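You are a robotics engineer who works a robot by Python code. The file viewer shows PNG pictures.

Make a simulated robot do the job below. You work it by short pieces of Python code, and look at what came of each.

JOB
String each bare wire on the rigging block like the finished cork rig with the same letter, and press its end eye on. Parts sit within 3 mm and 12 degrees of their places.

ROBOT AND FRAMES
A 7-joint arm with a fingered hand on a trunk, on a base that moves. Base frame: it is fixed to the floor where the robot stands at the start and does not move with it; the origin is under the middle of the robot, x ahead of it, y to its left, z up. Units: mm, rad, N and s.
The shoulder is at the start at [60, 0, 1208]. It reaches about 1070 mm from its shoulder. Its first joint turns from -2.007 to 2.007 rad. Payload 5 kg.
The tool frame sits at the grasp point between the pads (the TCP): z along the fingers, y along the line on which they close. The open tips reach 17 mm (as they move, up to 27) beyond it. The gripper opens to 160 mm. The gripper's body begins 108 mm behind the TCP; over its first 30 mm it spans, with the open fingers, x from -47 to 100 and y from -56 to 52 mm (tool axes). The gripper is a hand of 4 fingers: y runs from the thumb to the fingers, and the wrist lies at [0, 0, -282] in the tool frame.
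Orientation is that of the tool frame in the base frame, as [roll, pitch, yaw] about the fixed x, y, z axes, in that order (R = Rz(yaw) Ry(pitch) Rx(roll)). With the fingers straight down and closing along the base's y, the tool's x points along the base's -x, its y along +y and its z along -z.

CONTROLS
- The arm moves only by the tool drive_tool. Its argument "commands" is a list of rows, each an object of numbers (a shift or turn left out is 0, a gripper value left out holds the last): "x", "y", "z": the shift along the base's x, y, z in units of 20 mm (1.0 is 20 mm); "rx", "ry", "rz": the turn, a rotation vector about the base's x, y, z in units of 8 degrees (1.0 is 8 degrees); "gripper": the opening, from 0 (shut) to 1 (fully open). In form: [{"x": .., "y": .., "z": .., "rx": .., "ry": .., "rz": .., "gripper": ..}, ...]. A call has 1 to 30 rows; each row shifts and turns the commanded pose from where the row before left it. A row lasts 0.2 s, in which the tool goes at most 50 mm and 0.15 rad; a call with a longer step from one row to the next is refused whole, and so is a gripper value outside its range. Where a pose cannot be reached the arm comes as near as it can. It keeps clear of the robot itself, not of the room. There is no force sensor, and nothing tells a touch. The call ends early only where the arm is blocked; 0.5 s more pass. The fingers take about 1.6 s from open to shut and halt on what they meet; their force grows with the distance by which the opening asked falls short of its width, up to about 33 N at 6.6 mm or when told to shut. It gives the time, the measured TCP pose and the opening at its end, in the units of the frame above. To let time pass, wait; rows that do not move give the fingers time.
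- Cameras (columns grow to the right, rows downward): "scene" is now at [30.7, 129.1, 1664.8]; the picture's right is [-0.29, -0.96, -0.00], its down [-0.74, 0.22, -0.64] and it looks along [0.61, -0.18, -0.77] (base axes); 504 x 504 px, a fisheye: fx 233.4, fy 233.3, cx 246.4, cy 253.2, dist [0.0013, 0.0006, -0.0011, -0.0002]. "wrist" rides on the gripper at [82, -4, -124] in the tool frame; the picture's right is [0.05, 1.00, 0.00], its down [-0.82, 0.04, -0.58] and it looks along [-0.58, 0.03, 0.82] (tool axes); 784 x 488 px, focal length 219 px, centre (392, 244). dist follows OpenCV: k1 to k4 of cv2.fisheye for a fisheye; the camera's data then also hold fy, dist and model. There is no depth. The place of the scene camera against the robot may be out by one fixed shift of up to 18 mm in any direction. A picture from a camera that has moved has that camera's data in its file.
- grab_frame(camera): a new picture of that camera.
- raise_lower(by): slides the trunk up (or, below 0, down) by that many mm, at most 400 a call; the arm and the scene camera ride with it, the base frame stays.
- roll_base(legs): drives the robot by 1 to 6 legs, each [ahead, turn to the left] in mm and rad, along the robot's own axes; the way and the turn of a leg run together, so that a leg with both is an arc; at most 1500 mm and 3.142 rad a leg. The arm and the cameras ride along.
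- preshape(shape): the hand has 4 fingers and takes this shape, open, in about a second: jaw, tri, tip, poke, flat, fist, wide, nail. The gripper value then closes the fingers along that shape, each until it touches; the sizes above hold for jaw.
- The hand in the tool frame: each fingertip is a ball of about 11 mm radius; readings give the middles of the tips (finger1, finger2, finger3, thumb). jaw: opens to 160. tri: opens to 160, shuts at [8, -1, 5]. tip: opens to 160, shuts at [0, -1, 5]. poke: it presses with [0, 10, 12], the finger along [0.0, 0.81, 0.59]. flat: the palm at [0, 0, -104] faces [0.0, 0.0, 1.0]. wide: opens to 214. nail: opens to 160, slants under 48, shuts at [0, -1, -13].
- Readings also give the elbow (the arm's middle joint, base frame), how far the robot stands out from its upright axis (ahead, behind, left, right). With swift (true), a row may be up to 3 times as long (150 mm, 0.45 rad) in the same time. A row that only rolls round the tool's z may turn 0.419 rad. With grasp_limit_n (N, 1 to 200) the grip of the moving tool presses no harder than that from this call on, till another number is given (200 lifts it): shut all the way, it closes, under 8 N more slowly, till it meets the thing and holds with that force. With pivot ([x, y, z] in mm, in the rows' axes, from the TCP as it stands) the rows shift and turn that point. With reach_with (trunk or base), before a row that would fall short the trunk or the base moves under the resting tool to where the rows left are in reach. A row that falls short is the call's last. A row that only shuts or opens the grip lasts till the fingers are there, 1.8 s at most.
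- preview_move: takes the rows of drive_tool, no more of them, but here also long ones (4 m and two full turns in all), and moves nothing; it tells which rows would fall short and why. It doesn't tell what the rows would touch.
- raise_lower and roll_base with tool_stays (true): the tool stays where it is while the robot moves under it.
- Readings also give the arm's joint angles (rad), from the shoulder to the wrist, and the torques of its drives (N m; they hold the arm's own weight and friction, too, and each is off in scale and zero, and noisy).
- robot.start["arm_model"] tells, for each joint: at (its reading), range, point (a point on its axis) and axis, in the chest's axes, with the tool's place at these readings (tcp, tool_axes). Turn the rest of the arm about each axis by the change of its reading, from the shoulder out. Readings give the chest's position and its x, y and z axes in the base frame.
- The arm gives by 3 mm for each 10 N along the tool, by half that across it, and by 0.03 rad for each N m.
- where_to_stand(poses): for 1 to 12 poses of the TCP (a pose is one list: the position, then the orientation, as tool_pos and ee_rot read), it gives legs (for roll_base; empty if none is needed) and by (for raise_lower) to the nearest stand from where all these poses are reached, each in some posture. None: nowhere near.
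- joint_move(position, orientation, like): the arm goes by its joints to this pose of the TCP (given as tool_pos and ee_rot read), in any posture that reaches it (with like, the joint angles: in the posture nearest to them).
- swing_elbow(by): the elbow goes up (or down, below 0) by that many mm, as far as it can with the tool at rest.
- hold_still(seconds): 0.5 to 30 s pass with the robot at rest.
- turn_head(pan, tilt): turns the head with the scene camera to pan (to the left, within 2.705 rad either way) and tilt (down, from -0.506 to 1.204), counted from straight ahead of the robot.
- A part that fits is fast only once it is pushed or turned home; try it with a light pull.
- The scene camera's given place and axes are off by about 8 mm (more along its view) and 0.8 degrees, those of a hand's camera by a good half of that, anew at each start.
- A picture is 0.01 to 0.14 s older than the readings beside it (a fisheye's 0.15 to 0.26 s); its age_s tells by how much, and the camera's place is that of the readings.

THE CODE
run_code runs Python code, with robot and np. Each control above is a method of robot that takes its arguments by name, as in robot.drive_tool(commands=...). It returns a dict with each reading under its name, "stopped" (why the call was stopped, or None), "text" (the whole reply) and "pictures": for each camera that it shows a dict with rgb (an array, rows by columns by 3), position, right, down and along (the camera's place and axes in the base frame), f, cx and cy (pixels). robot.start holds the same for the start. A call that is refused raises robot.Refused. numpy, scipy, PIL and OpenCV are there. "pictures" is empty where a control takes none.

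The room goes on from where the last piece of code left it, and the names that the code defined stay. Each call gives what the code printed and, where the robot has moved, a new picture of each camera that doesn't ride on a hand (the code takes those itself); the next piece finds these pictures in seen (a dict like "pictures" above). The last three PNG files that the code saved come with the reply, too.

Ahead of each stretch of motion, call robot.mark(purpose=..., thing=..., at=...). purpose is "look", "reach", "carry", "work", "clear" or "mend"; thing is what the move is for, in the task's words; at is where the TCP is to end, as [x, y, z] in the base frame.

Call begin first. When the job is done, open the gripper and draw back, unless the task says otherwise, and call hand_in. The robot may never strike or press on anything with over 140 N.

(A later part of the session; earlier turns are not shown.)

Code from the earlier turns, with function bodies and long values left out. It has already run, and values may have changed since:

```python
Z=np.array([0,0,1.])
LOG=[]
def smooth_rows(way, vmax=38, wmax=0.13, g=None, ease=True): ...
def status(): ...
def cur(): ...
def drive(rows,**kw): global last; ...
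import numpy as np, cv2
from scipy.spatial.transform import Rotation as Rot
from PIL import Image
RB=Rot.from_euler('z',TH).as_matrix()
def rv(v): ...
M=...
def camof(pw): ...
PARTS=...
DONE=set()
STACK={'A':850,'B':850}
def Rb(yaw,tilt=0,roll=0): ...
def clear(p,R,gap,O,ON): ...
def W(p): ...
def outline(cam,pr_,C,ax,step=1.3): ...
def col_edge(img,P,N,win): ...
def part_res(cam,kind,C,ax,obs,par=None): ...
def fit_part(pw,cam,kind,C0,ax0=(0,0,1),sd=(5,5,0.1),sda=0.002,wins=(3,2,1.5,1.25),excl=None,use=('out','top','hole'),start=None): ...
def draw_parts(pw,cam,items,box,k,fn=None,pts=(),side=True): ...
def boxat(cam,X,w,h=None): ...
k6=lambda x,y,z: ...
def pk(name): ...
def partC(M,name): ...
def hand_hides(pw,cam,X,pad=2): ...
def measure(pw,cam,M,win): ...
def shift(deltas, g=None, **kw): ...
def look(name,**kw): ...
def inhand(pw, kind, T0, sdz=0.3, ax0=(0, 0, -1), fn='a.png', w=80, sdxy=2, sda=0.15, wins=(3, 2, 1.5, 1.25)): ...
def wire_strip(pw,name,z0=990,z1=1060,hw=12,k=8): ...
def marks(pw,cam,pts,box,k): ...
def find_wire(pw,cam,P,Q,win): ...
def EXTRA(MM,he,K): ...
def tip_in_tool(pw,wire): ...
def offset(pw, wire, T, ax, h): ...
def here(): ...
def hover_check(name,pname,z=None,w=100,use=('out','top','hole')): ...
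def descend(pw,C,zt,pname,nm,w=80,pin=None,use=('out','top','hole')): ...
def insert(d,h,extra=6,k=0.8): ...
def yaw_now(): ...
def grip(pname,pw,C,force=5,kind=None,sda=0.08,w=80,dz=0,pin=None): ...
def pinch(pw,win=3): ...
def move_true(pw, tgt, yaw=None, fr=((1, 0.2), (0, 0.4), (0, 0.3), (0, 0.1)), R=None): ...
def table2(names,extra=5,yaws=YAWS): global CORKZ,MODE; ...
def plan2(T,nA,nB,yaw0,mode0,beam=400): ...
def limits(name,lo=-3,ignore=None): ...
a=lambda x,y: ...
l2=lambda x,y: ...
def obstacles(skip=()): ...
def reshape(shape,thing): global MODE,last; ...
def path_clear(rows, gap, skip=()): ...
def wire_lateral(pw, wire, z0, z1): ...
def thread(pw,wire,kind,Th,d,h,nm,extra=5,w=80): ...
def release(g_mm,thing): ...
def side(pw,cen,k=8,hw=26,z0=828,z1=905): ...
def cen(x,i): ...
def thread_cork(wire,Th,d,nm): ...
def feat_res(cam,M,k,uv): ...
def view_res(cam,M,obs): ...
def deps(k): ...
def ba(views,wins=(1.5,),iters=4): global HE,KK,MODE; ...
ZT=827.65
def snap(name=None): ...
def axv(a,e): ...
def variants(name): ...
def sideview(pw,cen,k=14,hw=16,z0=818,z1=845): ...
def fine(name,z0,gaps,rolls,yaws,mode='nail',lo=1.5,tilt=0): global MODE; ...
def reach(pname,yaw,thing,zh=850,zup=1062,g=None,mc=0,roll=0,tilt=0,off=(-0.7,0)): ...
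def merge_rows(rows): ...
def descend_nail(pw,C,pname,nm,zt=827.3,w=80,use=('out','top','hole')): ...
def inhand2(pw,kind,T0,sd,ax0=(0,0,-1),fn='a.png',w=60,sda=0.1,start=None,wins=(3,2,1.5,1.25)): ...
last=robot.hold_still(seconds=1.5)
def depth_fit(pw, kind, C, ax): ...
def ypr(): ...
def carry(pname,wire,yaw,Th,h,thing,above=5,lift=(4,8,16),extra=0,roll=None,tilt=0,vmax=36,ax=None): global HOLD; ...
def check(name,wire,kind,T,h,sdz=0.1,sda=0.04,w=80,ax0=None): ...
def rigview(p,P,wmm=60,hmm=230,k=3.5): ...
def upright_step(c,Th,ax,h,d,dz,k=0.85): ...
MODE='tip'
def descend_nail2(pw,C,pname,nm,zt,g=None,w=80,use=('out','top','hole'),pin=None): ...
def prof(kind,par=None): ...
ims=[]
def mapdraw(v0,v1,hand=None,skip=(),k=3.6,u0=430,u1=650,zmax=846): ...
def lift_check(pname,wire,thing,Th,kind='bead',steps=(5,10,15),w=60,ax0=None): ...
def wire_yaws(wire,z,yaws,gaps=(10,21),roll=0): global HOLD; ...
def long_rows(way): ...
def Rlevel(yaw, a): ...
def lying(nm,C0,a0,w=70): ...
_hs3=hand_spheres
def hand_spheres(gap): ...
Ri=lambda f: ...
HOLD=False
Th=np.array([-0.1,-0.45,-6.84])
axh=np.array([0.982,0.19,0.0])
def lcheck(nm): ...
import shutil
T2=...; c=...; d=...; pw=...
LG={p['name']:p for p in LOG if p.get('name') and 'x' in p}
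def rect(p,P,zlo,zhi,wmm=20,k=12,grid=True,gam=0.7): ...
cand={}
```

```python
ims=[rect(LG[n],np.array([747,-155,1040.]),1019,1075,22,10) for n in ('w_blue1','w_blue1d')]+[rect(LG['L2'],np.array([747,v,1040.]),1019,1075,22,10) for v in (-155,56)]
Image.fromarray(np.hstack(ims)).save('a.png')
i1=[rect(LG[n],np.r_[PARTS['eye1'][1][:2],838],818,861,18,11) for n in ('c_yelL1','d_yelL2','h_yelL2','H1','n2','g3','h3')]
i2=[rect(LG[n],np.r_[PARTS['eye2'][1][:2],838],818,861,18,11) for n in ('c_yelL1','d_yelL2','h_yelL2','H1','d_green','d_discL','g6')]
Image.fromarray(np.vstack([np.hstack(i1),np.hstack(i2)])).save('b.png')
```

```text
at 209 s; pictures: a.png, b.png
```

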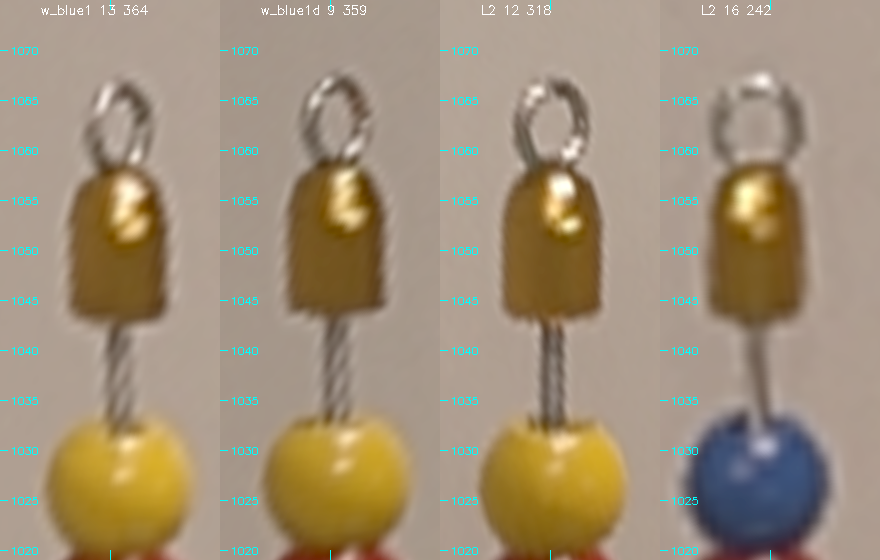

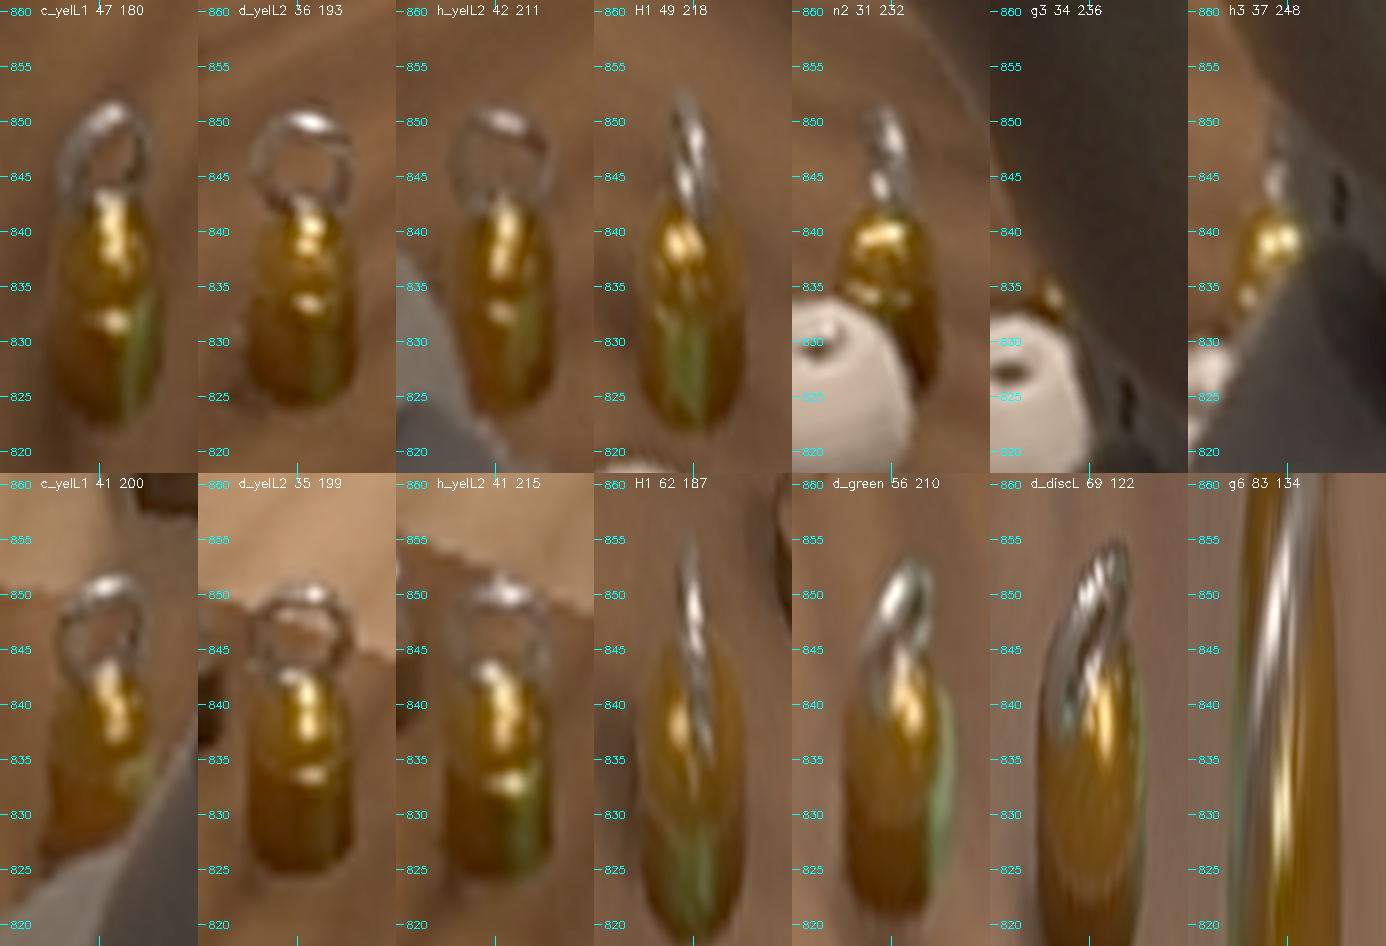

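```python
_prof2=prof
EYE=np.array([[-7.5,4.75],[1.3,4.75],[2.8,4.55],[4.2,4.1],[5.5,3.4],[6.6,2.5],[7.3,1.5]])
def prof(kind,par=None):
    if kind=='eye': return dict(out=EYE)
    return _prof2(kind,par)
def ringpts(C,ax,n,r=3.8,zc=11.5):
    t=np.cross(ax,n); t/=np.linalg.norm(t); a=np.linspace(0,2*np.pi,24,endpoint=False)
    return C+ax*zc+r*(np.cos(a)[:,None]*t+np.sin(a)[:,None]*ax)
def eye_tile(p,C,ax,az,w=36,k=9,cam=None):
    c=camof(p) if cam is None else cam; n=az if np.ndim(az) else np.array([np.cos(np.radians(az)),np.sin(np.radians(az)),0])
    draw_parts(p,c,[('eye',C,ax)],boxat(c,C+ax*3,w),k,'tmp_.png',pts=[(q,(255,0,255)) for q in ringpts(C,ax,n)])
    im=np.array(Image.open('tmp_.png').convert('RGB')); import os; os.remove('tmp_.png'); return (255*(im/255.)**0.75).astype('uint8')
tiles=[]
for nm,vs in (('eye1',('c_yelL1','d_yelL2','H1','d_green','d_discL','g6')),('eye2',('c_yelL1','d_yelL2','H1','d_green','d_discL','g6'))):
    Cs=[]
    for n in vs:
        p=LG[n]; cc=camof(p)
        C,ax,e,k_=fit_part(p,cc,'eye',np.r_[PARTS[nm][1][:2],ZT+7.5],excl=lambda q,N:hand_hides(p,cc,cc.ray(q),0.5),use=('out',),wins=(2,1.5,1.25)); print(nm,n,C,round(e,2),k_); Cs.append(C)
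    C=np.median(Cs,0); PARTS[nm]=('eye',C); print(nm,C)
    tiles.append(np.vstack([np.hstack([eye_tile(LG[n],C,Z,-43,30,8) for n in vs[i:i+3]]) for i in (0,3)]))
Image.fromarray(np.vstack(tiles)).save('a.png')
```

```text
eye1 c_yelL1 [579.61 129.12 835.15] 0.33 21
eye1 d_yelL2 [581.01 127.11 835.14] 0.19 36
eye1 H1 [581.44 127.54 835.14] 0.21 41
eye1 d_green [581.06 127.69 835.15] 0.2 33
eye1 d_discL [581.1  127.64 835.15] 0.32 49
eye1 g6 [581.03 127.57 835.15] 0.25 65
eye1 [581.05 127.61 835.15]
eye2 c_yelL1 [539.39  85.96 835.15] 0.51 26
eye2 d_yelL2 [539.2   85.05 835.15] 0.12 33
eye2 H1 [539.17  85.66 835.14] 0.21 42
eye2 d_green [538.78  85.32 835.15] 0.23 30
eye2 d_discL [539.21  85.55 835.16] 0.29 52
eye2 g6 [538.99  85.82 835.17] 0.38 47
eye2 [539.19  85.61 835.15]
at 209 s; pictures: a.png
```

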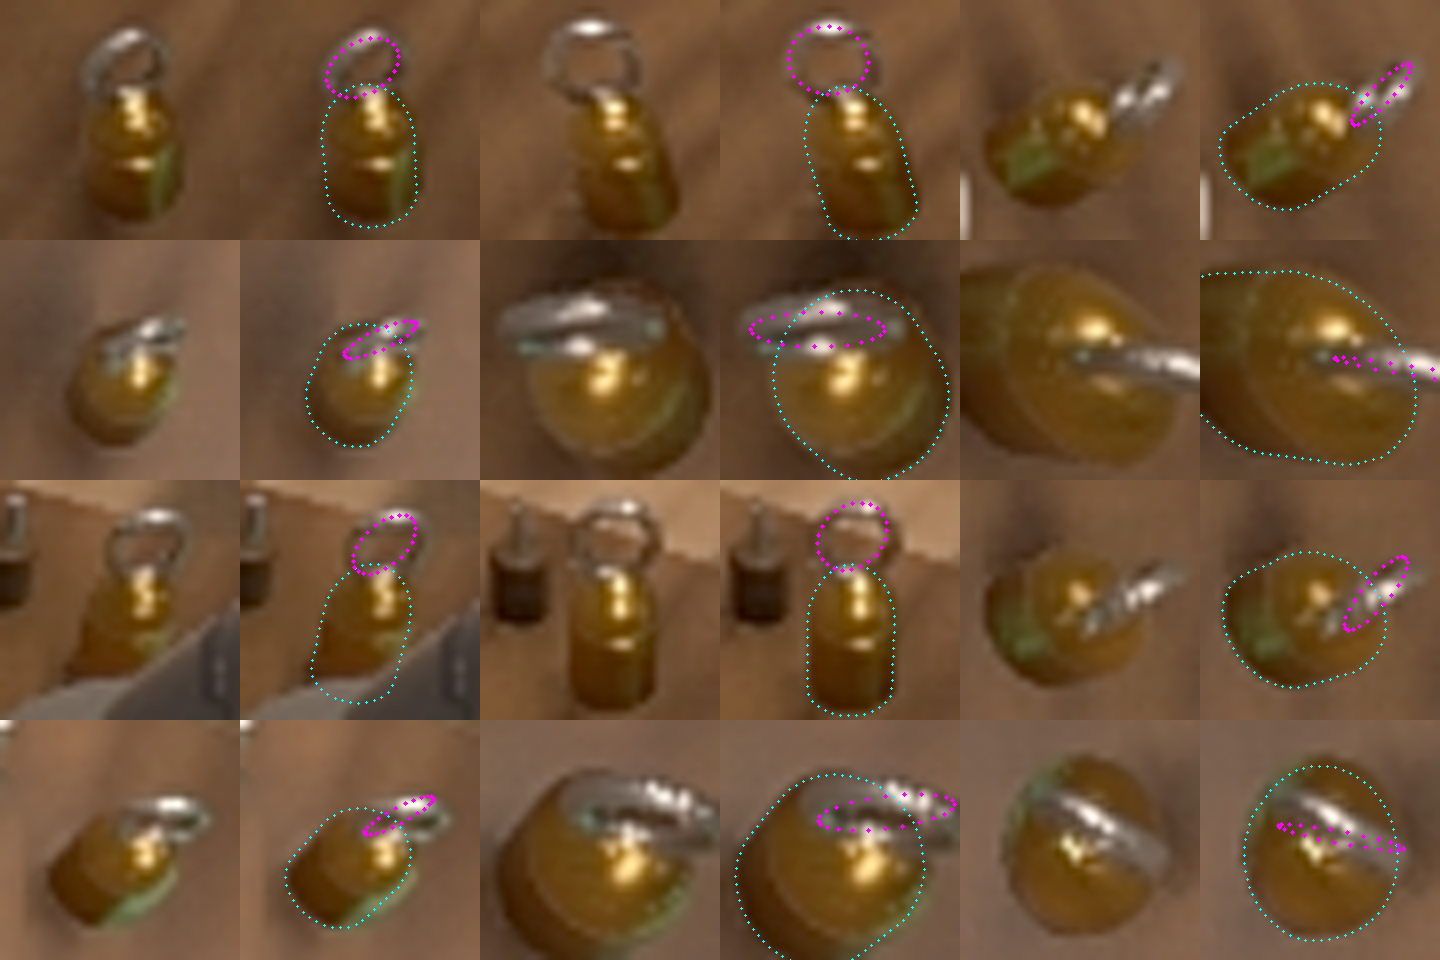

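```python
EYE[:,1]*=4.62/4.75
EAZ={'eye1':-44,'eye2':-65}
STACK['A']+=12; print(STACK)
fine('eye2',827.2,(14,8),(0,-3,2),range(35,376,3),lo=-1,mode='nail')
fine('eye2',846.8,(14,8),(0,-3,2),range(35,376,3),lo=0,mode='tip')
fine('eye1',827.2,(14,8),(0,),range(35,376,5),lo=1,mode='nail')
fine('eye1',846.8,(14,8),(0,),range(35,376,5),lo=1,mode='tip')
DONE.add('eye2'); fine('wh2',827.0,(16,10),(0,-3),range(190,260,3),lo=-1); DONE.discard('eye2')
```

```text
{'A': 1005.8, 'B': 965}
eye2 0 
eye2 -3 221:-1.0(fin-peg)
eye2 2 
eye2 0 101:1.0(spl-wireA) 104:2.7(fin-peg) 107:2.0(fin-peg) 110:1.3(fin-peg) 113:0.6(fin-peg) 209:0.6(fin-peg) 212:1.3(fin-peg) 215:2.0(fin-peg) 218:2.7(fin-peg) 221:3.3(fin-peg) 224:4.0(fin-peg) 227:3.7(fin-peg) 230:2.9(fin-peg) 233:2.2(fin-peg) 236:1.7(fin-peg) 239:1.3(fin-peg) 242:1.2(fin-peg) 245:1.3(fin-peg) 248:1.5(fin-peg) 251:1.0(thu-wireA) 254:0.5(thu-wireA) 257:0.4(thu-wireA) 260:0.7(thu-wireA)
eye2 -3 101:1.4(spl-corkA) 104:3.1(fin-peg) 107:2.4(fin-peg) 110:1.8(fin-peg) 113:1.1(fin-peg) 116:0.5(fin-peg) 203:0.1(fin-peg) 206:0.7(fin-peg) 209:1.4(fin-peg) 212:2.0(fin-peg) 215:2.7(fin-peg) 218:3.4(fin-peg) 221:2.3(pal-corkA) 224:1.1(pal-corkA) 227:0.1(pal-corkA)
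eye2 2 101:0.8(spl-wireA) 104:2.4(fin-peg) 107:1.7(fin-peg) 110:1.0(fin-peg) 113:0.4(fin-peg) 209:0.2(fin-peg) 212:0.9(fin-peg) 215:1.5(fin-peg) 218:2.2(fin-peg) 221:2.9(fin-peg) 224:3.6(fin-peg) 227:3.1(fin-peg) 230:2.2(fin-peg) 233:1.4(fin-peg) 236:0.9(fin-peg) 239:0.5(fin-peg) 242:0.3(fin-peg) 245:0.4(fin-peg) 248:0.6(fin-peg) 251:1.1(fin-peg) 254:1.7(fin-peg) 257:2.1(thu-wireA) 260:2.3(thu-wireA) 263:2.8(thu-wireA) 266:3.5(pal-corkA) 269:2.6(pal-corkA)
eye1 0 90:2.1(spl-block) 95:10.5(thu-peg) 100:7.9(thu-peg) 105:4.5(thu-peg) 110:1.2(thu-peg) 265:2.9(thu-peg) 270:6.3(thu-peg) 275:5.6(fin-peg) 280:2.4(fin-peg)
eye1 0 55:2.4(fin-peg) 60:3.8(fin-peg) 80:3.2(spl-wireA) 85:10.6(fin-peg) 90:11.8(fin-peg) 95:10.5(thu-peg) 100:9.2(thu-peg) 105:8.0(thu-peg) 110:7.0(thu-peg) 115:6.2(thu-peg) 120:5.6(thu-peg) 125:5.1(thu-peg) 130:4.9(thu-peg) 135:4.9(thu-peg) 140:1.4(spl-rig) 155:3.4(thu-peg) 160:1.9(thu-peg) 235:2.2(thu-peg) 240:3.7(thu-peg) 245:5.3(thu-peg) 250:6.8(thu-peg) 255:8.2(thu-peg) 260:9.6(thu-peg) 265:10.9(thu-peg) 270:12.3(thu-peg) 275:11.4(fin-peg) 280:9.5(fin-peg) 285:7.8(fin-peg) 290:6.5(fin-peg) 295:5.4(fin-peg)
wh2 0 
wh2 -3
at 209 s; pictures: none, as the robot has not moved
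```

```python
_hs4=hand_spheres
for hs in (_hs4,_hs3):
    hand_spheres=hs; print('---')
    DONE.add('eye2'); fine('wh2',827.0,(16,10),(0,-3),range(210,255,3),lo=-20); 
    fine('eye1',846.8,(14,8),(0,),range(165,230,5),lo=-20,mode='tip'); DONE.discard('eye2')
    fine('eye2',846.8,(14,8),(0,),range(270,376,5),lo=-20,mode='tip')
hand_spheres=_hs4
sc=robot.grab_frame(camera='scene')['pictures']['scene']
Image.fromarray(cv2.resize(sc['rgb'][200:320,200:340],None,fx=9,fy=9,interpolation=cv2.INTER_CUBIC)).save('a.png')
```

```text
---
wh2 0 210:-6.7(thu-peg) 213:-6.6(thu-peg) 216:-6.5(thu-peg) 219:-6.3(thu-peg) 222:-6.1(thu-peg) 225:-5.8(thu-peg) 228:-5.5(thu-peg) 231:-5.1(thu-peg) 234:-4.7(thu-peg) 237:-4.3(thu-peg) 240:-3.8(thu-peg) 243:-3.4(thu-peg) 246:-3.9(thu-peg) 249:-5.8(thu-peg) 252:-7.3(thu-peg)
wh2 -3 210:-6.6(thu-peg) 213:-6.5(thu-peg) 216:-6.4(thu-peg) 219:-6.2(thu-peg) 222:-5.9(thu-peg) 225:-5.6(thu-peg) 228:-5.2(thu-peg) 231:-4.9(thu-peg) 234:-4.4(thu-peg) 237:-4.0(thu-peg) 240:-3.5(thu-peg) 243:-3.0(thu-peg) 246:-5.1(thu-peg) 249:-7.2(thu-peg) 252:-9.0(thu-peg)
eye1 0 165:0.4(thu-peg) 170:-1.0(thu-peg) 175:-2.5(thu-peg) 180:-4.0(thu-peg) 185:-5.3(thu-peg) 190:-6.2(thu-peg) 195:-6.7(thu-peg) 200:-6.6(thu-peg) 205:-6.0(thu-peg) 210:-5.1(thu-peg) 215:-3.9(thu-peg) 220:-2.4(thu-peg) 225:-0.8(thu-peg)
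eye2 0 270:-2.7(pal-corkA) 275:-7.2(pal-corkA) 280:-11.4(pal-corkA) 285:-15.0(pal-corkA) 290:-17.9(pal-corkA) 295:-19.9(pal-corkA) 375:-17.6(pal-corkA)
---
wh2 0 210:-6.7(thu-peg) 213:-6.6(thu-peg) 216:-6.5(thu-peg) 219:-6.3(thu-peg) 222:-6.1(thu-peg) 225:-5.8(thu-peg) 228:-5.5(thu-peg) 231:-5.1(thu-peg) 234:-4.7(thu-peg) 237:-4.3(thu-peg) 240:-3.8(thu-peg) 243:-3.4(thu-peg) 246:-3.9(thu-peg) 249:-5.8(thu-peg) 252:-7.3(thu-peg)
wh2 -3 210:-6.6(thu-peg) 213:-6.5(thu-peg) 216:-6.4(thu-peg) 219:-6.2(thu-peg) 222:-5.9(thu-peg) 225:-5.6(thu-peg) 228:-5.2(thu-peg) 231:-4.9(thu-peg) 234:-4.4(thu-peg) 237:-4.0(thu-peg) 240:-3.5(thu-peg) 243:-3.0(thu-peg) 246:-5.1(thu-peg) 249:-7.2(thu-peg) 252:-9.0(thu-peg)
eye1 0 165:0.4(thu-peg) 170:-1.0(thu-peg) 175:-2.5(thu-peg) 180:-4.0(thu-peg) 185:-5.3(thu-peg) 190:-6.2(thu-peg) 195:-6.7(thu-peg) 200:-6.6(thu-peg) 205:-6.0(thu-peg) 210:-5.1(thu-peg) 215:-3.9(thu-peg) 220:-2.4(thu-peg) 225:-0.8(thu-peg)
eye2 0 270:-2.7(pal-corkA) 275:-7.2(pal-corkA) 280:-11.4(pal-corkA) 285:-15.0(pal-corkA) 290:-17.9(pal-corkA) 295:-19.9(pal-corkA) 375:-17.6(pal-corkA)
at 209 s; pictures: a.png
```

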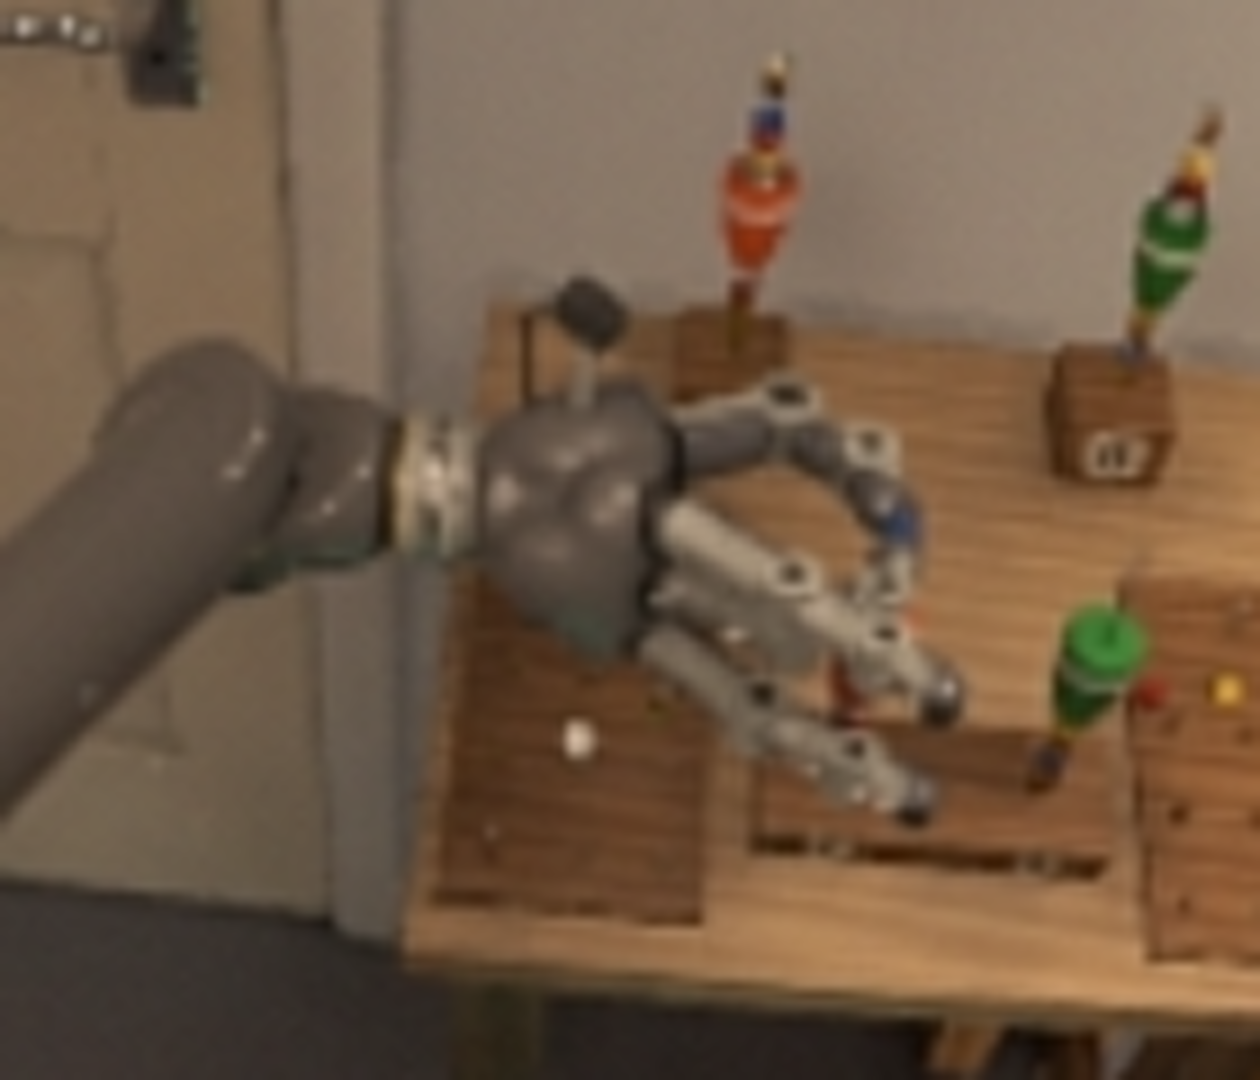

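```python
import dis,types
print(Rb(90,10,0))
def gl(code):
    s={i.argval for i in dis.get_instructions(code) if i.opname in('LOAD_GLOBAL','LOAD_NAME')}
    for k_ in code.co_consts:
        if isinstance(k_,types.CodeType): s|=gl(k_)
    return s
use={}
for n_,f_ in list(globals().items()):
    fs=[f_] if isinstance(f_,types.FunctionType) else [m for m in vars(f_).values() if isinstance(m,types.FunctionType)] if isinstance(f_,type) and f_.__module__ in('__main__','builtins',globals().get('__name__')) else []
    for ff in fs:
        if ff.__globals__ is globals():
            for g_ in gl(ff.__code__):
                if g_ in globals() and not callable(globals()[g_]) and not isinstance(globals()[g_],types.ModuleType): use.setdefault(g_,set()).add(n_)
for k_,v_ in sorted(use.items()): print(k_,sorted(v_)[:7])
```

```text
[[ 0.98  0.   -0.17]
 [ 0.03 -0.99  0.15]
 [-0.17 -0.16 -0.97]]
BEADS ['_measure_lines', 'drawmodel']
BIAS ['carry']
BOXES ['_measure_lines', 'drawmodel']
C0 ['f']
CMD ['_reach', 'carry', 'cur', 'drive', 'reach']
CODES ['feat_res', 'measure']
CORKZ ['_ob', 'best_yaws', 'obstacles', 'table2', 'table_for']
CR0 ['Cam', 'tool_prior']
CT0 ['Cam']
CZ ['_prof_old']
DISC ['_prof2']
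DONE ['_ob', 'best_yaws', 'carry', 'limits', 'locate', 'obstacles']
EYE ['prof']
GZ ['_reach', 'reach', 'scan', 'table_for', 'variants']
GZN ['reach', 'variants']
HE ['ba', 'cam0', 'camof', 'inhand', 'inhand2', 'locate']
HH ['hover_check', 'partC']
HOLD ['_hs3', 'hs']
KK ['ba', 'cam0', 'camof', 'inhand', 'inhand2', 'locate']
LOG ['_snap']
M ['_check', 'ba', 'carry', 'drawmodel', 'lcheck', 'lift_check', 'locate']
MAPPED ['measure']
MODE ['_hs2', 'ba', 'fine', 'pinch', 'reach', 'snap', 'table2']
PARTS ['_ob', '_reach', 'carry', 'descend', 'descend_nail', 'descend_nail2', 'fine']
PEGS ['_ob', 'obstacles']
PIN ['descend', 'descend_nail', 'descend_nail2', 'grip']
PLAN_FULL ['obstacles']
R0 ['Rb', 'Ri', 'Rt']
RB ['RW', 'W', '_pc', 'check', 'here', 'lift_check', 'locate']
S0 ['s']
SEQ ['plan', 'plan2']
SHAPE ['_prof', '_prof_old']
STACK ['_ob', 'lcheck', 'locate', 'obstacles']
T ['limits']
TH ['Rt']
TIPS ['_EX']
Th ['lcheck']
U ['B', 'toB', 'topview']
V ['B', 'toB', 'topview']
W0 ['ww', 'wz']
WID ['carry', 'scan', 'table2', 'table_for']
WIRE ['_ob', 'obstacles']
YAWS ['best_yaws', 'limits', 'plan', 'plan2', 'table_for']
Z ['B', 'Rlevel', 'check', 'feat_res', 'gp', 'lcheck', 'lift_check']
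ZT ['_ob', 'cyls_of', 'hover_check', 'mapdraw', 'obstacles']
_t ['rings']
axh ['lcheck']
c0_ ['a', 'wzz']
c2 ['k6']
cH ['h', 'hh']
cL ['l', 'l2', 'lb']
cR ['vcam']
ct ['depth_fit', 'vcam']
last ['_reach', '_snap', 'drive', 'go', 'grip', 'lift_check', 'path_clear']
ob ['f']
robot ['_reach', '_snap', 'carry', 'drive', 'go', 'lift_check', 'prev']
rr ['Ri']
vs ['f']
at 209 s; pictures: none, as the robot has not moved
```

```python
R0=np.diag([-1.,1,-1]); print(Rb(90,10,0),Rb(290,0,0))
# the wrist is slimmer than the palm, as the scene picture shows
def hand_spheres(gap):
    S,N=_hs3(gap); ex=[[0,0,z,45] for z in range(-200,-260,-20)]+[[0,0,z,62] for z in (-282,-310)]
    return np.vstack([S,ex]),N+['palm']*len(ex)
fine('eye2',827.2,(14,8),(0,-3,2),range(35,376,3),lo=-1,mode='nail')
fine('eye2',846.8,(14,8),(0,-3,2),range(35,376,3),lo=0,mode='tip')
fine('eye1',827.2,(14,8),(0,),range(35,376,5),lo=1,mode='nail')
fine('eye1',846.8,(14,8),(0,),range(35,376,5),lo=1,mode='tip')
DONE.add('eye2'); fine('wh2',827.0,(16,10),(0,-3),range(190,260,3),lo=-1); DONE.discard('eye2')
```

```text
[[-0.   -1.    0.  ]
 [-0.98  0.    0.17]
 [-0.17  0.   -0.98]] [[-0.34  0.94  0.  ]
 [ 0.94  0.34  0.  ]
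 [ 0.    0.   -1.  ]]
eye2 0 
eye2 -3 
eye2 2 
eye2 0 317:0.9(pal-corkA) 320:2.0(pal-corkA) 323:2.2(fin-peg) 326:1.6(fin-peg) 329:1.1(fin-peg) 332:0.9(fin-peg) 335:0.9(fin-peg) 338:1.0(fin-peg) 341:1.4(fin-peg) 344:2.0(fin-peg) 347:2.7(fin-peg) 350:3.6(fin-peg) 353:2.6(pal-corkA) 356:1.4(pal-corkA) 359:0.3(pal-corkA)
eye2 -3 203:0.2(fin-peg)
eye2 2 296:0.3(fin-peg) 299:1.0(fin-peg) 302:1.5(pal-corkA) 305:2.0(pal-corkA) 308:2.6(pal-corkA) 311:3.4(pal-corkA) 314:4.2(fin-peg) 317:3.2(fin-peg) 320:2.2(fin-peg) 323:1.4(fin-peg) 326:0.7(fin-peg) 329:0.3(fin-peg) 332:0.0(fin-peg) 338:0.2(fin-peg) 341:0.6(fin-peg) 344:1.2(fin-peg) 347:2.0(fin-peg) 350:2.9(fin-peg) 353:3.9(fin-peg) 356:5.1(fin-peg) 359:4.8(pal-corkA) 362:3.8(pal-corkA) 365:2.9(pal-corkA) 368:2.2(pal-corkA) 371:1.7(pal-corkA) 374:1.3(pal-corkA)
eye1 0 185:8.1(thu-peg) 190:4.8(thu-peg) 195:1.5(thu-peg) 350:3.2(thu-peg) 355:6.3(thu-peg) 360:9.8(thu-peg) 365:9.0(fin-peg) 370:5.8(fin-peg) 375:2.6(fin-peg)
eye1 0 35:3.6(fin-peg) 40:3.3(fin-peg) 45:3.7(fin-peg) 50:4.5(fin-peg) 55:5.8(fin-peg) 60:7.0(fin-peg) 65:5.5(fin-peg) 70:4.1(fin-peg) 75:2.6(fin-peg) 80:1.3(fin-peg) 145:3.1(fin-peg) 150:4.6(fin-peg) 175:6.3(spl-block) 180:9.4(spl-block) 185:11.2(thu-peg) 190:9.8(thu-peg) 195:8.5(thu-peg) 200:7.5(thu-peg) 205:6.5(thu-peg) 210:5.7(thu-peg) 215:5.2(thu-peg) 220:5.1(thu-peg) 225:5.3(thu-peg) 230:3.0(spl-rig) 245:3.9(spl-rig) 250:2.7(thu-peg) 255:1.1(thu-peg) 325:1.6(thu-peg) 330:3.2(thu-peg) 335:4.8(thu-peg) 340:6.2(thu-peg) 345:7.6(thu-peg) 350:9.0(thu-peg) 355:10.3(thu-peg) 360:11.7(thu-peg) 365:13.0(fin-peg) 370:10.9(fin-peg) 375:8.9(fin-peg)
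wh2 0 217:-0.3(thu-peg) 220:1.4(thu-peg) 223:2.0(thu-peg) 226:1.5(thu-peg) 229:0.9(thu-peg) 232:0.4(thu-peg) 235:-0.1(thu-peg) 238:-0.7(thu-peg)
wh2 -3 217:-0.8(thu-peg) 220:0.6(thu-peg) 223:2.2(thu-peg) 226:1.8(thu-peg) 229:1.2(thu-peg) 232:0.7(thu-peg) 235:0.1(thu-peg) 238:-0.4(thu-peg) 241:-1.0(thu-peg)
at 209 s; pictures: none, as the robot has not moved
```

```python
def vprof(name,yaw,roll,z0,gap,mode,off=(0,0),zk=(870,930),tilt=0,hold=False,skip=()):
    global MODE,HOLD
    keep=MODE; MODE=mode; HOLD=hold; O,ON=obstacles((name,)+tuple(skip)); P=PARTS[name][1]; out=[]
    for z in [z0,z0+8]+list(range(870,1061,15)):
        f=np.clip((z-zk[0])/(zk[1]-zk[0]),0,1)
        c=clear(np.r_[P[:2]+f*np.array(off),z],Rb(yaw,tilt,roll),gap,O,ON); out.append((round(float(c[0]),1),z,c[1],c[2]))
    MODE=keep; HOLD=False; return out
for yaw,roll in ((313,2),(312,3),(322,0),(350,0),(356,2),(358,3)):
    for off in ((0,0),(5,12),(10,20)):
        o=vprof('eye2',yaw,roll,846.8,14,'tip',off); print(yaw,roll,off,o[0],min(o[1:]),min(o[3:]))
```

```text
313 2 (0, 0) (4.0, 846.8, 'palm', 'corkA') (6.8, 854.8, 'palm', 'corkA') (10.6, 885, 'thumb', 'corkA')
313 2 (5, 12) (4.0, 846.8, 'palm', 'corkA') (6.8, 854.8, 'palm', 'corkA') (13.5, 885, 'thumb', 'corkA')
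313 2 (10, 20) (4.0, 846.8, 'palm', 'corkA') (6.8, 854.8, 'palm', 'corkA') (15.5, 885, 'thumb', 'corkA')
312 3 (0, 0) (4.8, 846.8, 'finger', 'peg') (7.9, 854.8, 'finger', 'peg') (11.9, 885, 'thumb', 'corkA')
312 3 (5, 12) (4.8, 846.8, 'finger', 'peg') (7.9, 854.8, 'finger', 'peg') (14.8, 885, 'thumb', 'corkA')
312 3 (10, 20) (4.8, 846.8, 'finger', 'peg') (7.9, 854.8, 'finger', 'peg') (16.8, 885, 'thumb', 'corkA')
322 0 (0, 0) (2.4, 846.8, 'finger', 'peg') (3.5, 885, 'thumb', 'corkA') (3.5, 885, 'thumb', 'corkA')
322 0 (5, 12) (2.4, 846.8, 'finger', 'peg') (4.5, 870, 'thumb', 'corkA') (6.5, 885, 'thumb', 'corkA')
322 0 (10, 20) (2.4, 846.8, 'finger', 'peg') (4.5, 870, 'thumb', 'corkA') (8.6, 885, 'thumb', 'corkA')
350 0 (0, 0) (3.6, 846.8, 'finger', 'peg') (2.2, 885, 'thumb', 'corkA') (2.2, 885, 'thumb', 'corkA')
350 0 (5, 12) (3.6, 846.8, 'finger', 'peg') (3.3, 870, 'thumb', 'corkA') (5.3, 885, 'thumb', 'corkA')
350 0 (10, 20) (3.6, 846.8, 'finger', 'peg') (3.3, 870, 'thumb', 'corkA') (7.7, 885, 'thumb', 'corkA')
356 2 (0, 0) (5.1, 846.8, 'finger', 'peg') (7.0, 885, 'thumb', 'corkA') (7.0, 885, 'thumb', 'corkA')
356 2 (5, 12) (5.1, 846.8, 'finger', 'peg') (7.8, 870, 'thumb', 'corkA') (10.0, 885, 'thumb', 'corkA')
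356 2 (10, 20) (5.1, 846.8, 'finger', 'peg') (7.8, 870, 'thumb', 'corkA') (12.3, 885, 'thumb', 'corkA')
358 3 (0, 0) (5.7, 846.8, 'finger', 'peg') (8.9, 885, 'thumb', 'corkA') (8.9, 885, 'thumb', 'corkA')
358 3 (5, 12) (5.7, 846.8, 'finger', 'peg') (9.5, 870, 'thumb', 'corkA') (11.9, 885, 'thumb', 'corkA')
358 3 (10, 20) (5.7, 846.8, 'finger', 'peg') (9.5, 870, 'thumb', 'corkA') (14.2, 885, 'thumb', 'corkA')
at 209 s; pictures: none, as the robot has not moved
```

```python
def fly_rows(way,g=None,vmax=38,wmax=0.147,tail=(-5.5,-2.5)):
    rows=smooth_rows([(W(np.array(a,float)),RB@R) for a,R in way],vmax=vmax,wmax=wmax,g=g)
    return rows+[dict({'z':z/20},**({} if g is None else {'gripper':g})) for z in tail]
def prev_rows(rows):
    return robot.preview_move(commands=rows if len(rows)<=30 else merge_rows(rows))['text'].split('\n')[0]
E=PARTS['eye2'][1]; Rc=RB.T@cur()[1]
way=[([503,6,1060],rv(Rot.from_matrix(Rb(150,-35,0)@Rc.T).as_rotvec()*0.12)@Rc),([512,45,1085],Rb(150,-35,0)),([532,85,1085],Rb(235,-4,0)),([547,104,1030],Rb(325,0,0)),([546,103,935],Rb(350,0,0)),([E[0]-0.5,E[1]+2.5,876],Rb(350,0,0))]
rows=fly_rows(way,g=14.5/160)
MODE='tip'; keep=dict(last); last['finger_gap']=160
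print(len(rows),path_clear(rows,160,('eye2',))); last=keep; MODE='nail'
print(robot.preview_move(commands=long_rows(way))['text'])
```

```text
38 (np.float64(3.7943828783673936), 'thumb', 'corkA', array([539.,  88., 876.]))
every row is in reach
fingertips at the last pose, as now bent (base frame): [[569.0, -22.0, 884.0], [538.0, -123.0, 889.0], [616.0, -59.0, 881.0], [520.0, -150.0, 891.0]]
at 209 s; pictures: scene
```

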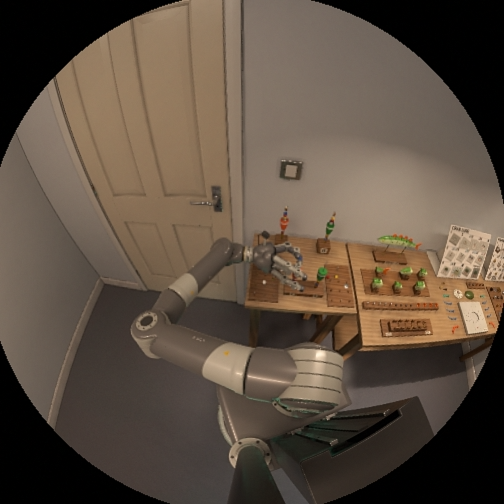

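```python
reshape('tip','blue bead for wire A')
pw,c=look('r_blue1'); Image.fromarray(np.hstack([rect(pw,np.r_[M['tA'][:2],1000],940,1035,50,7),rect(pw,np.array([747,-155,1020.]),966.5,1061.5,50,7)])).save('b.png')
robot.mark(purpose='reach',thing='end eye for wire A',at=list(map(float,W([E[0],E[1],847]))))
drive(rows[:28],grasp_limit_n=200); 
if not last['stopped']: drive(rows[28:]); status()
def eye_hover(nm,pname,w=60,C0=None):
    pw,c=look(nm); C0=PARTS[pname][1] if C0 is None else C0
    C,ax,e,n=fit_part(pw,c,'eye',C0,excl=lambda p,N:hand_hides(pw,c,c.ray(p),0.5),use=('out',),wins=(2.5,1.5,1.25))
    print('part',C,'moved',C-C0,'res',round(e,2),n,'in tool',c.tR.T@(C-c.tp),'pinch',pinch(pw)[:2])
    Image.fromarray(eye_tile(pw,C,Z,EAZ[pname],w,720//w)).save('a.png'); return pw,c,C
pw,c,C=eye_hover('h_eye2','eye2',w=80)
```

```text
159.7 None [ 504.05   -5.13 1019.5 ] [ 502.82   -3.09 1017.65]
tool [ 504.5    -3.5  1019.01] -cmd [ 1.67 -0.42  1.35] rot-cmd [ 1.11 -0.19 -0.91] x [ 0.63  0.52 -0.12  0.24 -1.79  0.38] sd [0.15 0.4  0.36 1.25 0.63 0.96]
Traceback (most recent call last):
  File "code157", line 2, in <module>
    pw,c=look('r_blue1'); Image.fromarray(np.hstack([rect(pw,np.r_[M['tA'][:2],1000],940,1035,50,7),rect(pw,np.array([747,-155,1020.]),966.5,1061.5,50,7)])).save('b.png')
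                                                     ~~~~^^^^^^^^^^^^^^^^^^^^^^^^^^^^^^^^^^^^^^^^^^
  File "code148", line 9, in rect
    for z in range(int(np.ceil(zlo/5)*5),int(zhi),5): y=int((zhi-z)*k); im[y,:8]=(0,255,255); cv2.putText(im,str(z),(10,y+4),0,0.35,(0,255,255))
                                                                        ~~^^^^^^
IndexError: index 665 is out of bounds for axis 0 with size 665
at 210 s; pictures: scene
```

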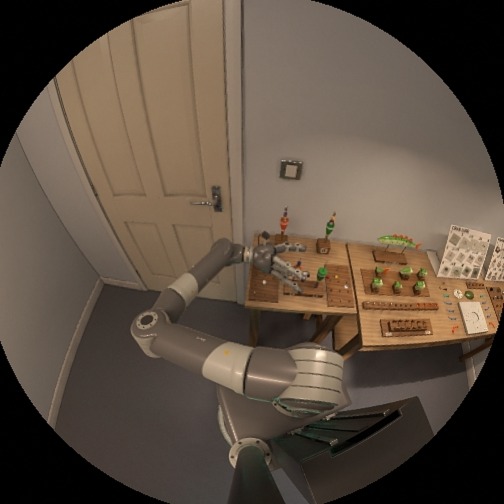

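```python
Image.fromarray(np.hstack([rect(pw,np.r_[M['tA'][:2],1000],939,1034,50,7),rect(pw,np.array([747,-155,1020.]),975.5,1070.5,50,7)[:665]])).save('b.png')
Image.fromarray(pw['rgb'][::1,::1]).resize((1568,976),Image.LANCZOS).save('a.png')
```

```text
at 210 s; pictures: b.png, a.png
```

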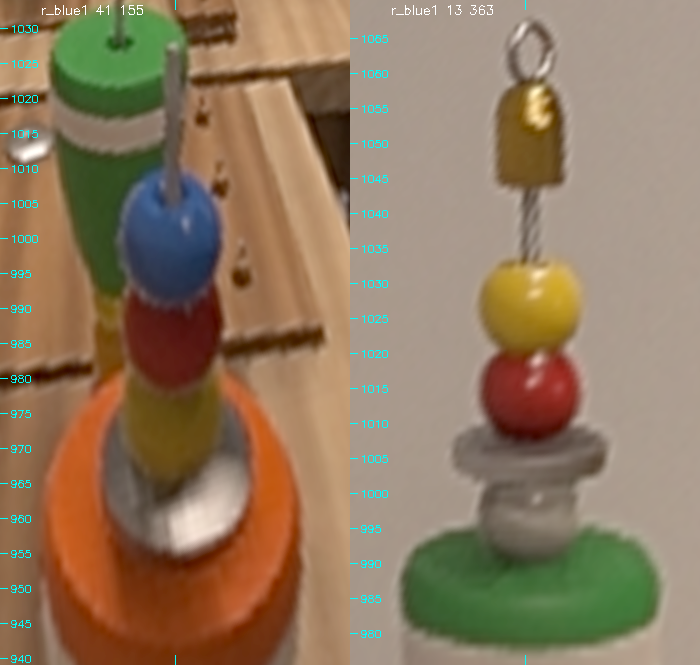

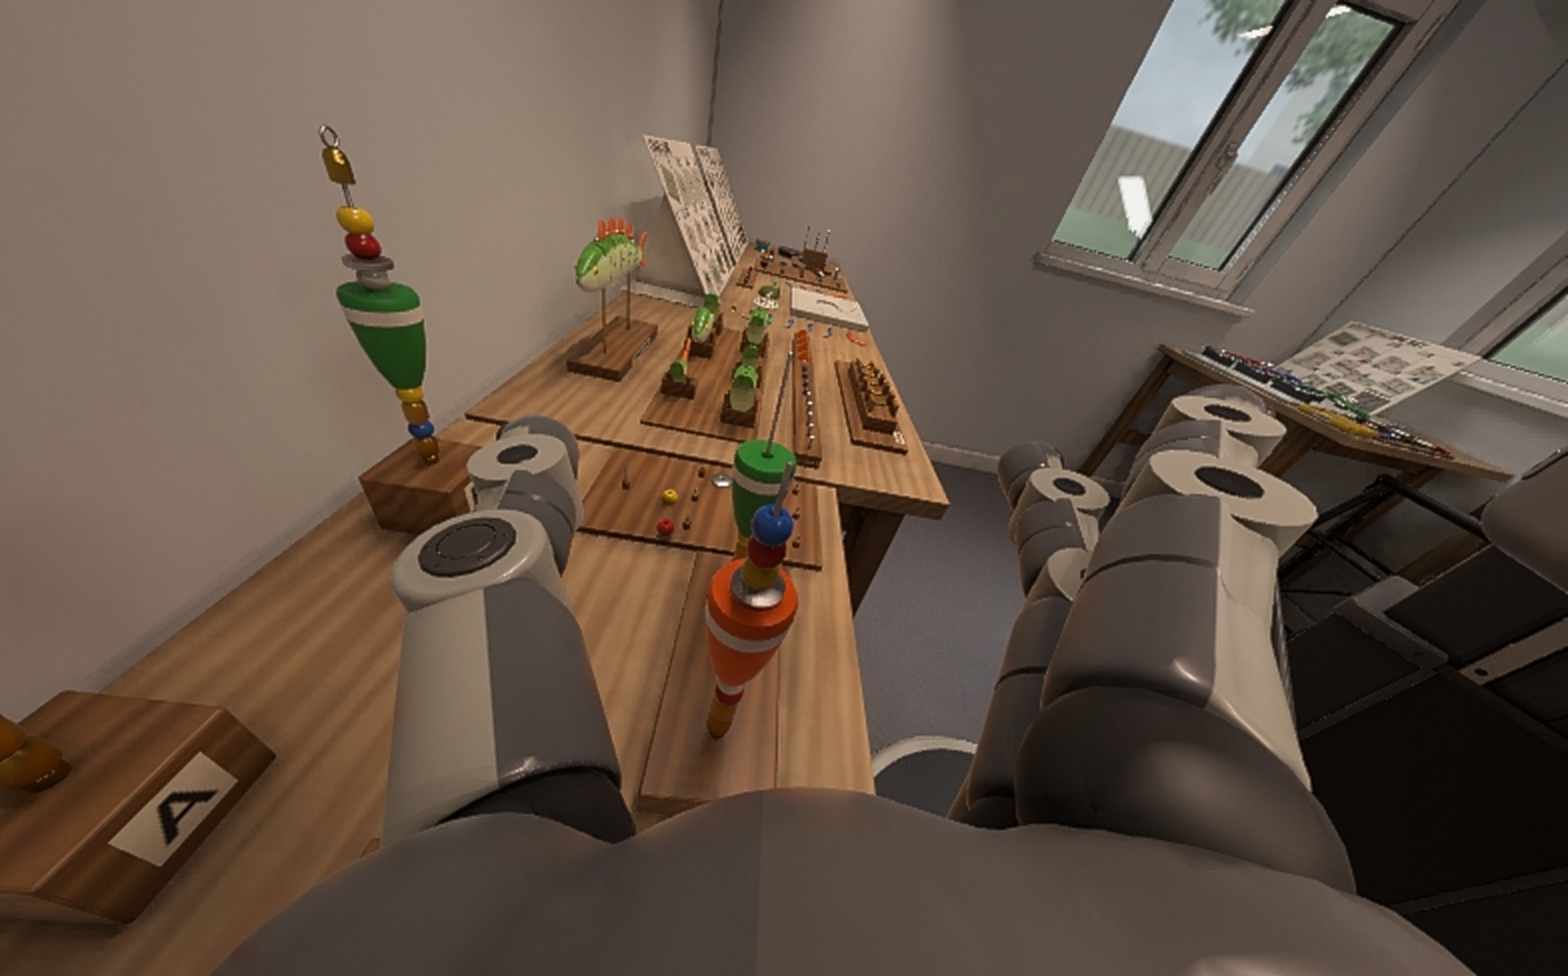

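```python
def eye_hover(nm,pname,w=60,C0=None):
    pw,c=look(nm); C0=PARTS[pname][1] if C0 is None else C0
    C,ax,e,n=fit_part(pw,c,'eye',C0,excl=lambda p,N:hand_hides(pw,c,c.ray(p),0.5),use=('out',),wins=(2.5,1.5,1.25))
    print('part',C,'moved',C-C0,'res',round(e,2),n,'in tool',c.tR.T@(C-c.tp),'pinch',pinch(pw)[:2])
    Image.fromarray(eye_tile(pw,C,Z,EAZ[pname],w,720//w)).save('a.png'); return pw,c,C
rows=fly_rows(way,g=14.5/160); print(len(rows),path_clear(rows,160,('eye2',)))
robot.mark(purpose='reach',thing='end eye for wire A',at=list(map(float,W([E[0],E[1],847]))))
drive(rows[:28],grasp_limit_n=200); status()
if not last['stopped']:
    drive(rows[28:]); status(); pw,c,C=eye_hover('h_eye2','eye2',w=80)
```

```text
38 (np.float64(3.7943828783673936), 'thumb', 'corkA', array([539.,  88., 876.]))
tcpB [ 542.92   98.83 1044.96] rot [3.134, -0.016, 1.694] gap 14.3 q [-0.173, 0.408, -0.527, 1.934, 0.016, 1.018, -0.901] t 216.4
tcpB [538.69  88.11 868.  ] rot [-3.14, 0.003, 2.558] gap 14.3 q [0.087, 0.707, -0.227, 1.986, 0.173, 0.559, -1.672] t 218.7
tool [539.34  86.38 869.56] -cmd [ 0.66 -1.73  1.56] rot-cmd [ 1.95 -2.53 -1.83] x [-0.26 -1.    0.3   0.02 -0.3   1.21] sd [0.04 0.07 0.08 0.4  0.44 0.27]
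part [538.85  85.59 835.15] moved [-0.34 -0.02 -0.  ] res 0.16 29 in tool [ 0.44 -0.8  34.41] pinch (array([-0.04, -0.06]), np.float64(16.033935746911382))
at 219 s; pictures: scene, a.png
```

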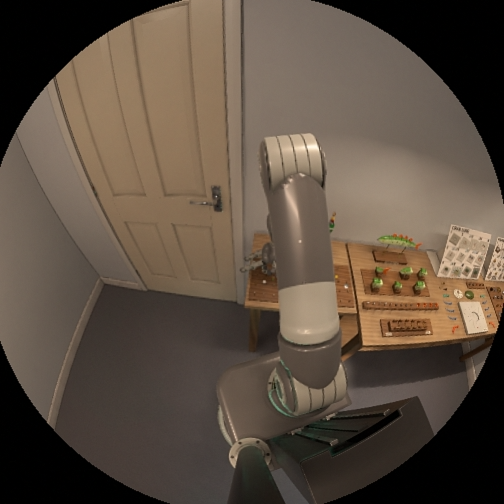

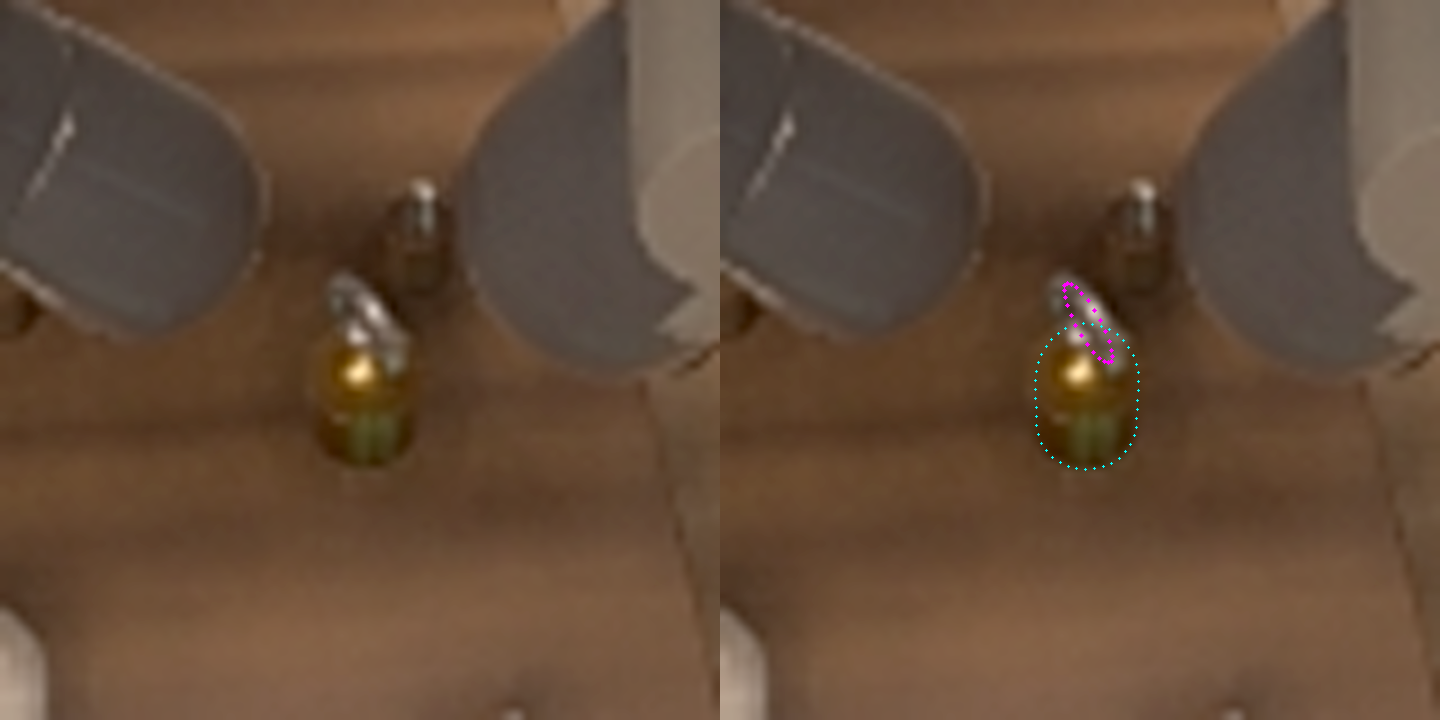

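```python
C=np.array([539.0,85.6,835.15]); PINT=np.array([0,-0.6,0])
tgt=np.r_[(C-c.tR@PINT)[:2],846.8]; d=tgt-c.tp; print(d)
shift([(d[0],d[1],d[2]*0.2),(0,0,d[2]*0.4),(0,0,d[2]*0.28),(0,0,d[2]*0.12)])
pw,c,C2=eye_hover('d_eye2','eye2',w=60,C0=C); print(last['fingertips'],last['finger_gap'])
```

```text
[ -0.24  -0.19 -22.76]
tool [538.59  87.38 847.22] -cmd [ 0.14 -0.54  1.98] rot-cmd [ 1.23 -2.52 -0.71] x [-0.63  0.01  1.19  1.11 -0.07  0.15] sd [0.03 0.05 0.06 0.29 0.36 0.24]
part [538.88  85.68 835.16] moved [-0.12  0.08  0.01] res 0.33 38 in tool [-0.55 -1.61 12.07] pinch (array([0.32, 0.96]), np.float64(13.62295667664467))
[[30.8, 124.2, -14.6], [-0.3, 18.1, 6.4], [-29.5, 124.7, -14.7], [0.1, -20.5, 4.6]] 14.1
at 220 s; pictures: scene, a.png
```

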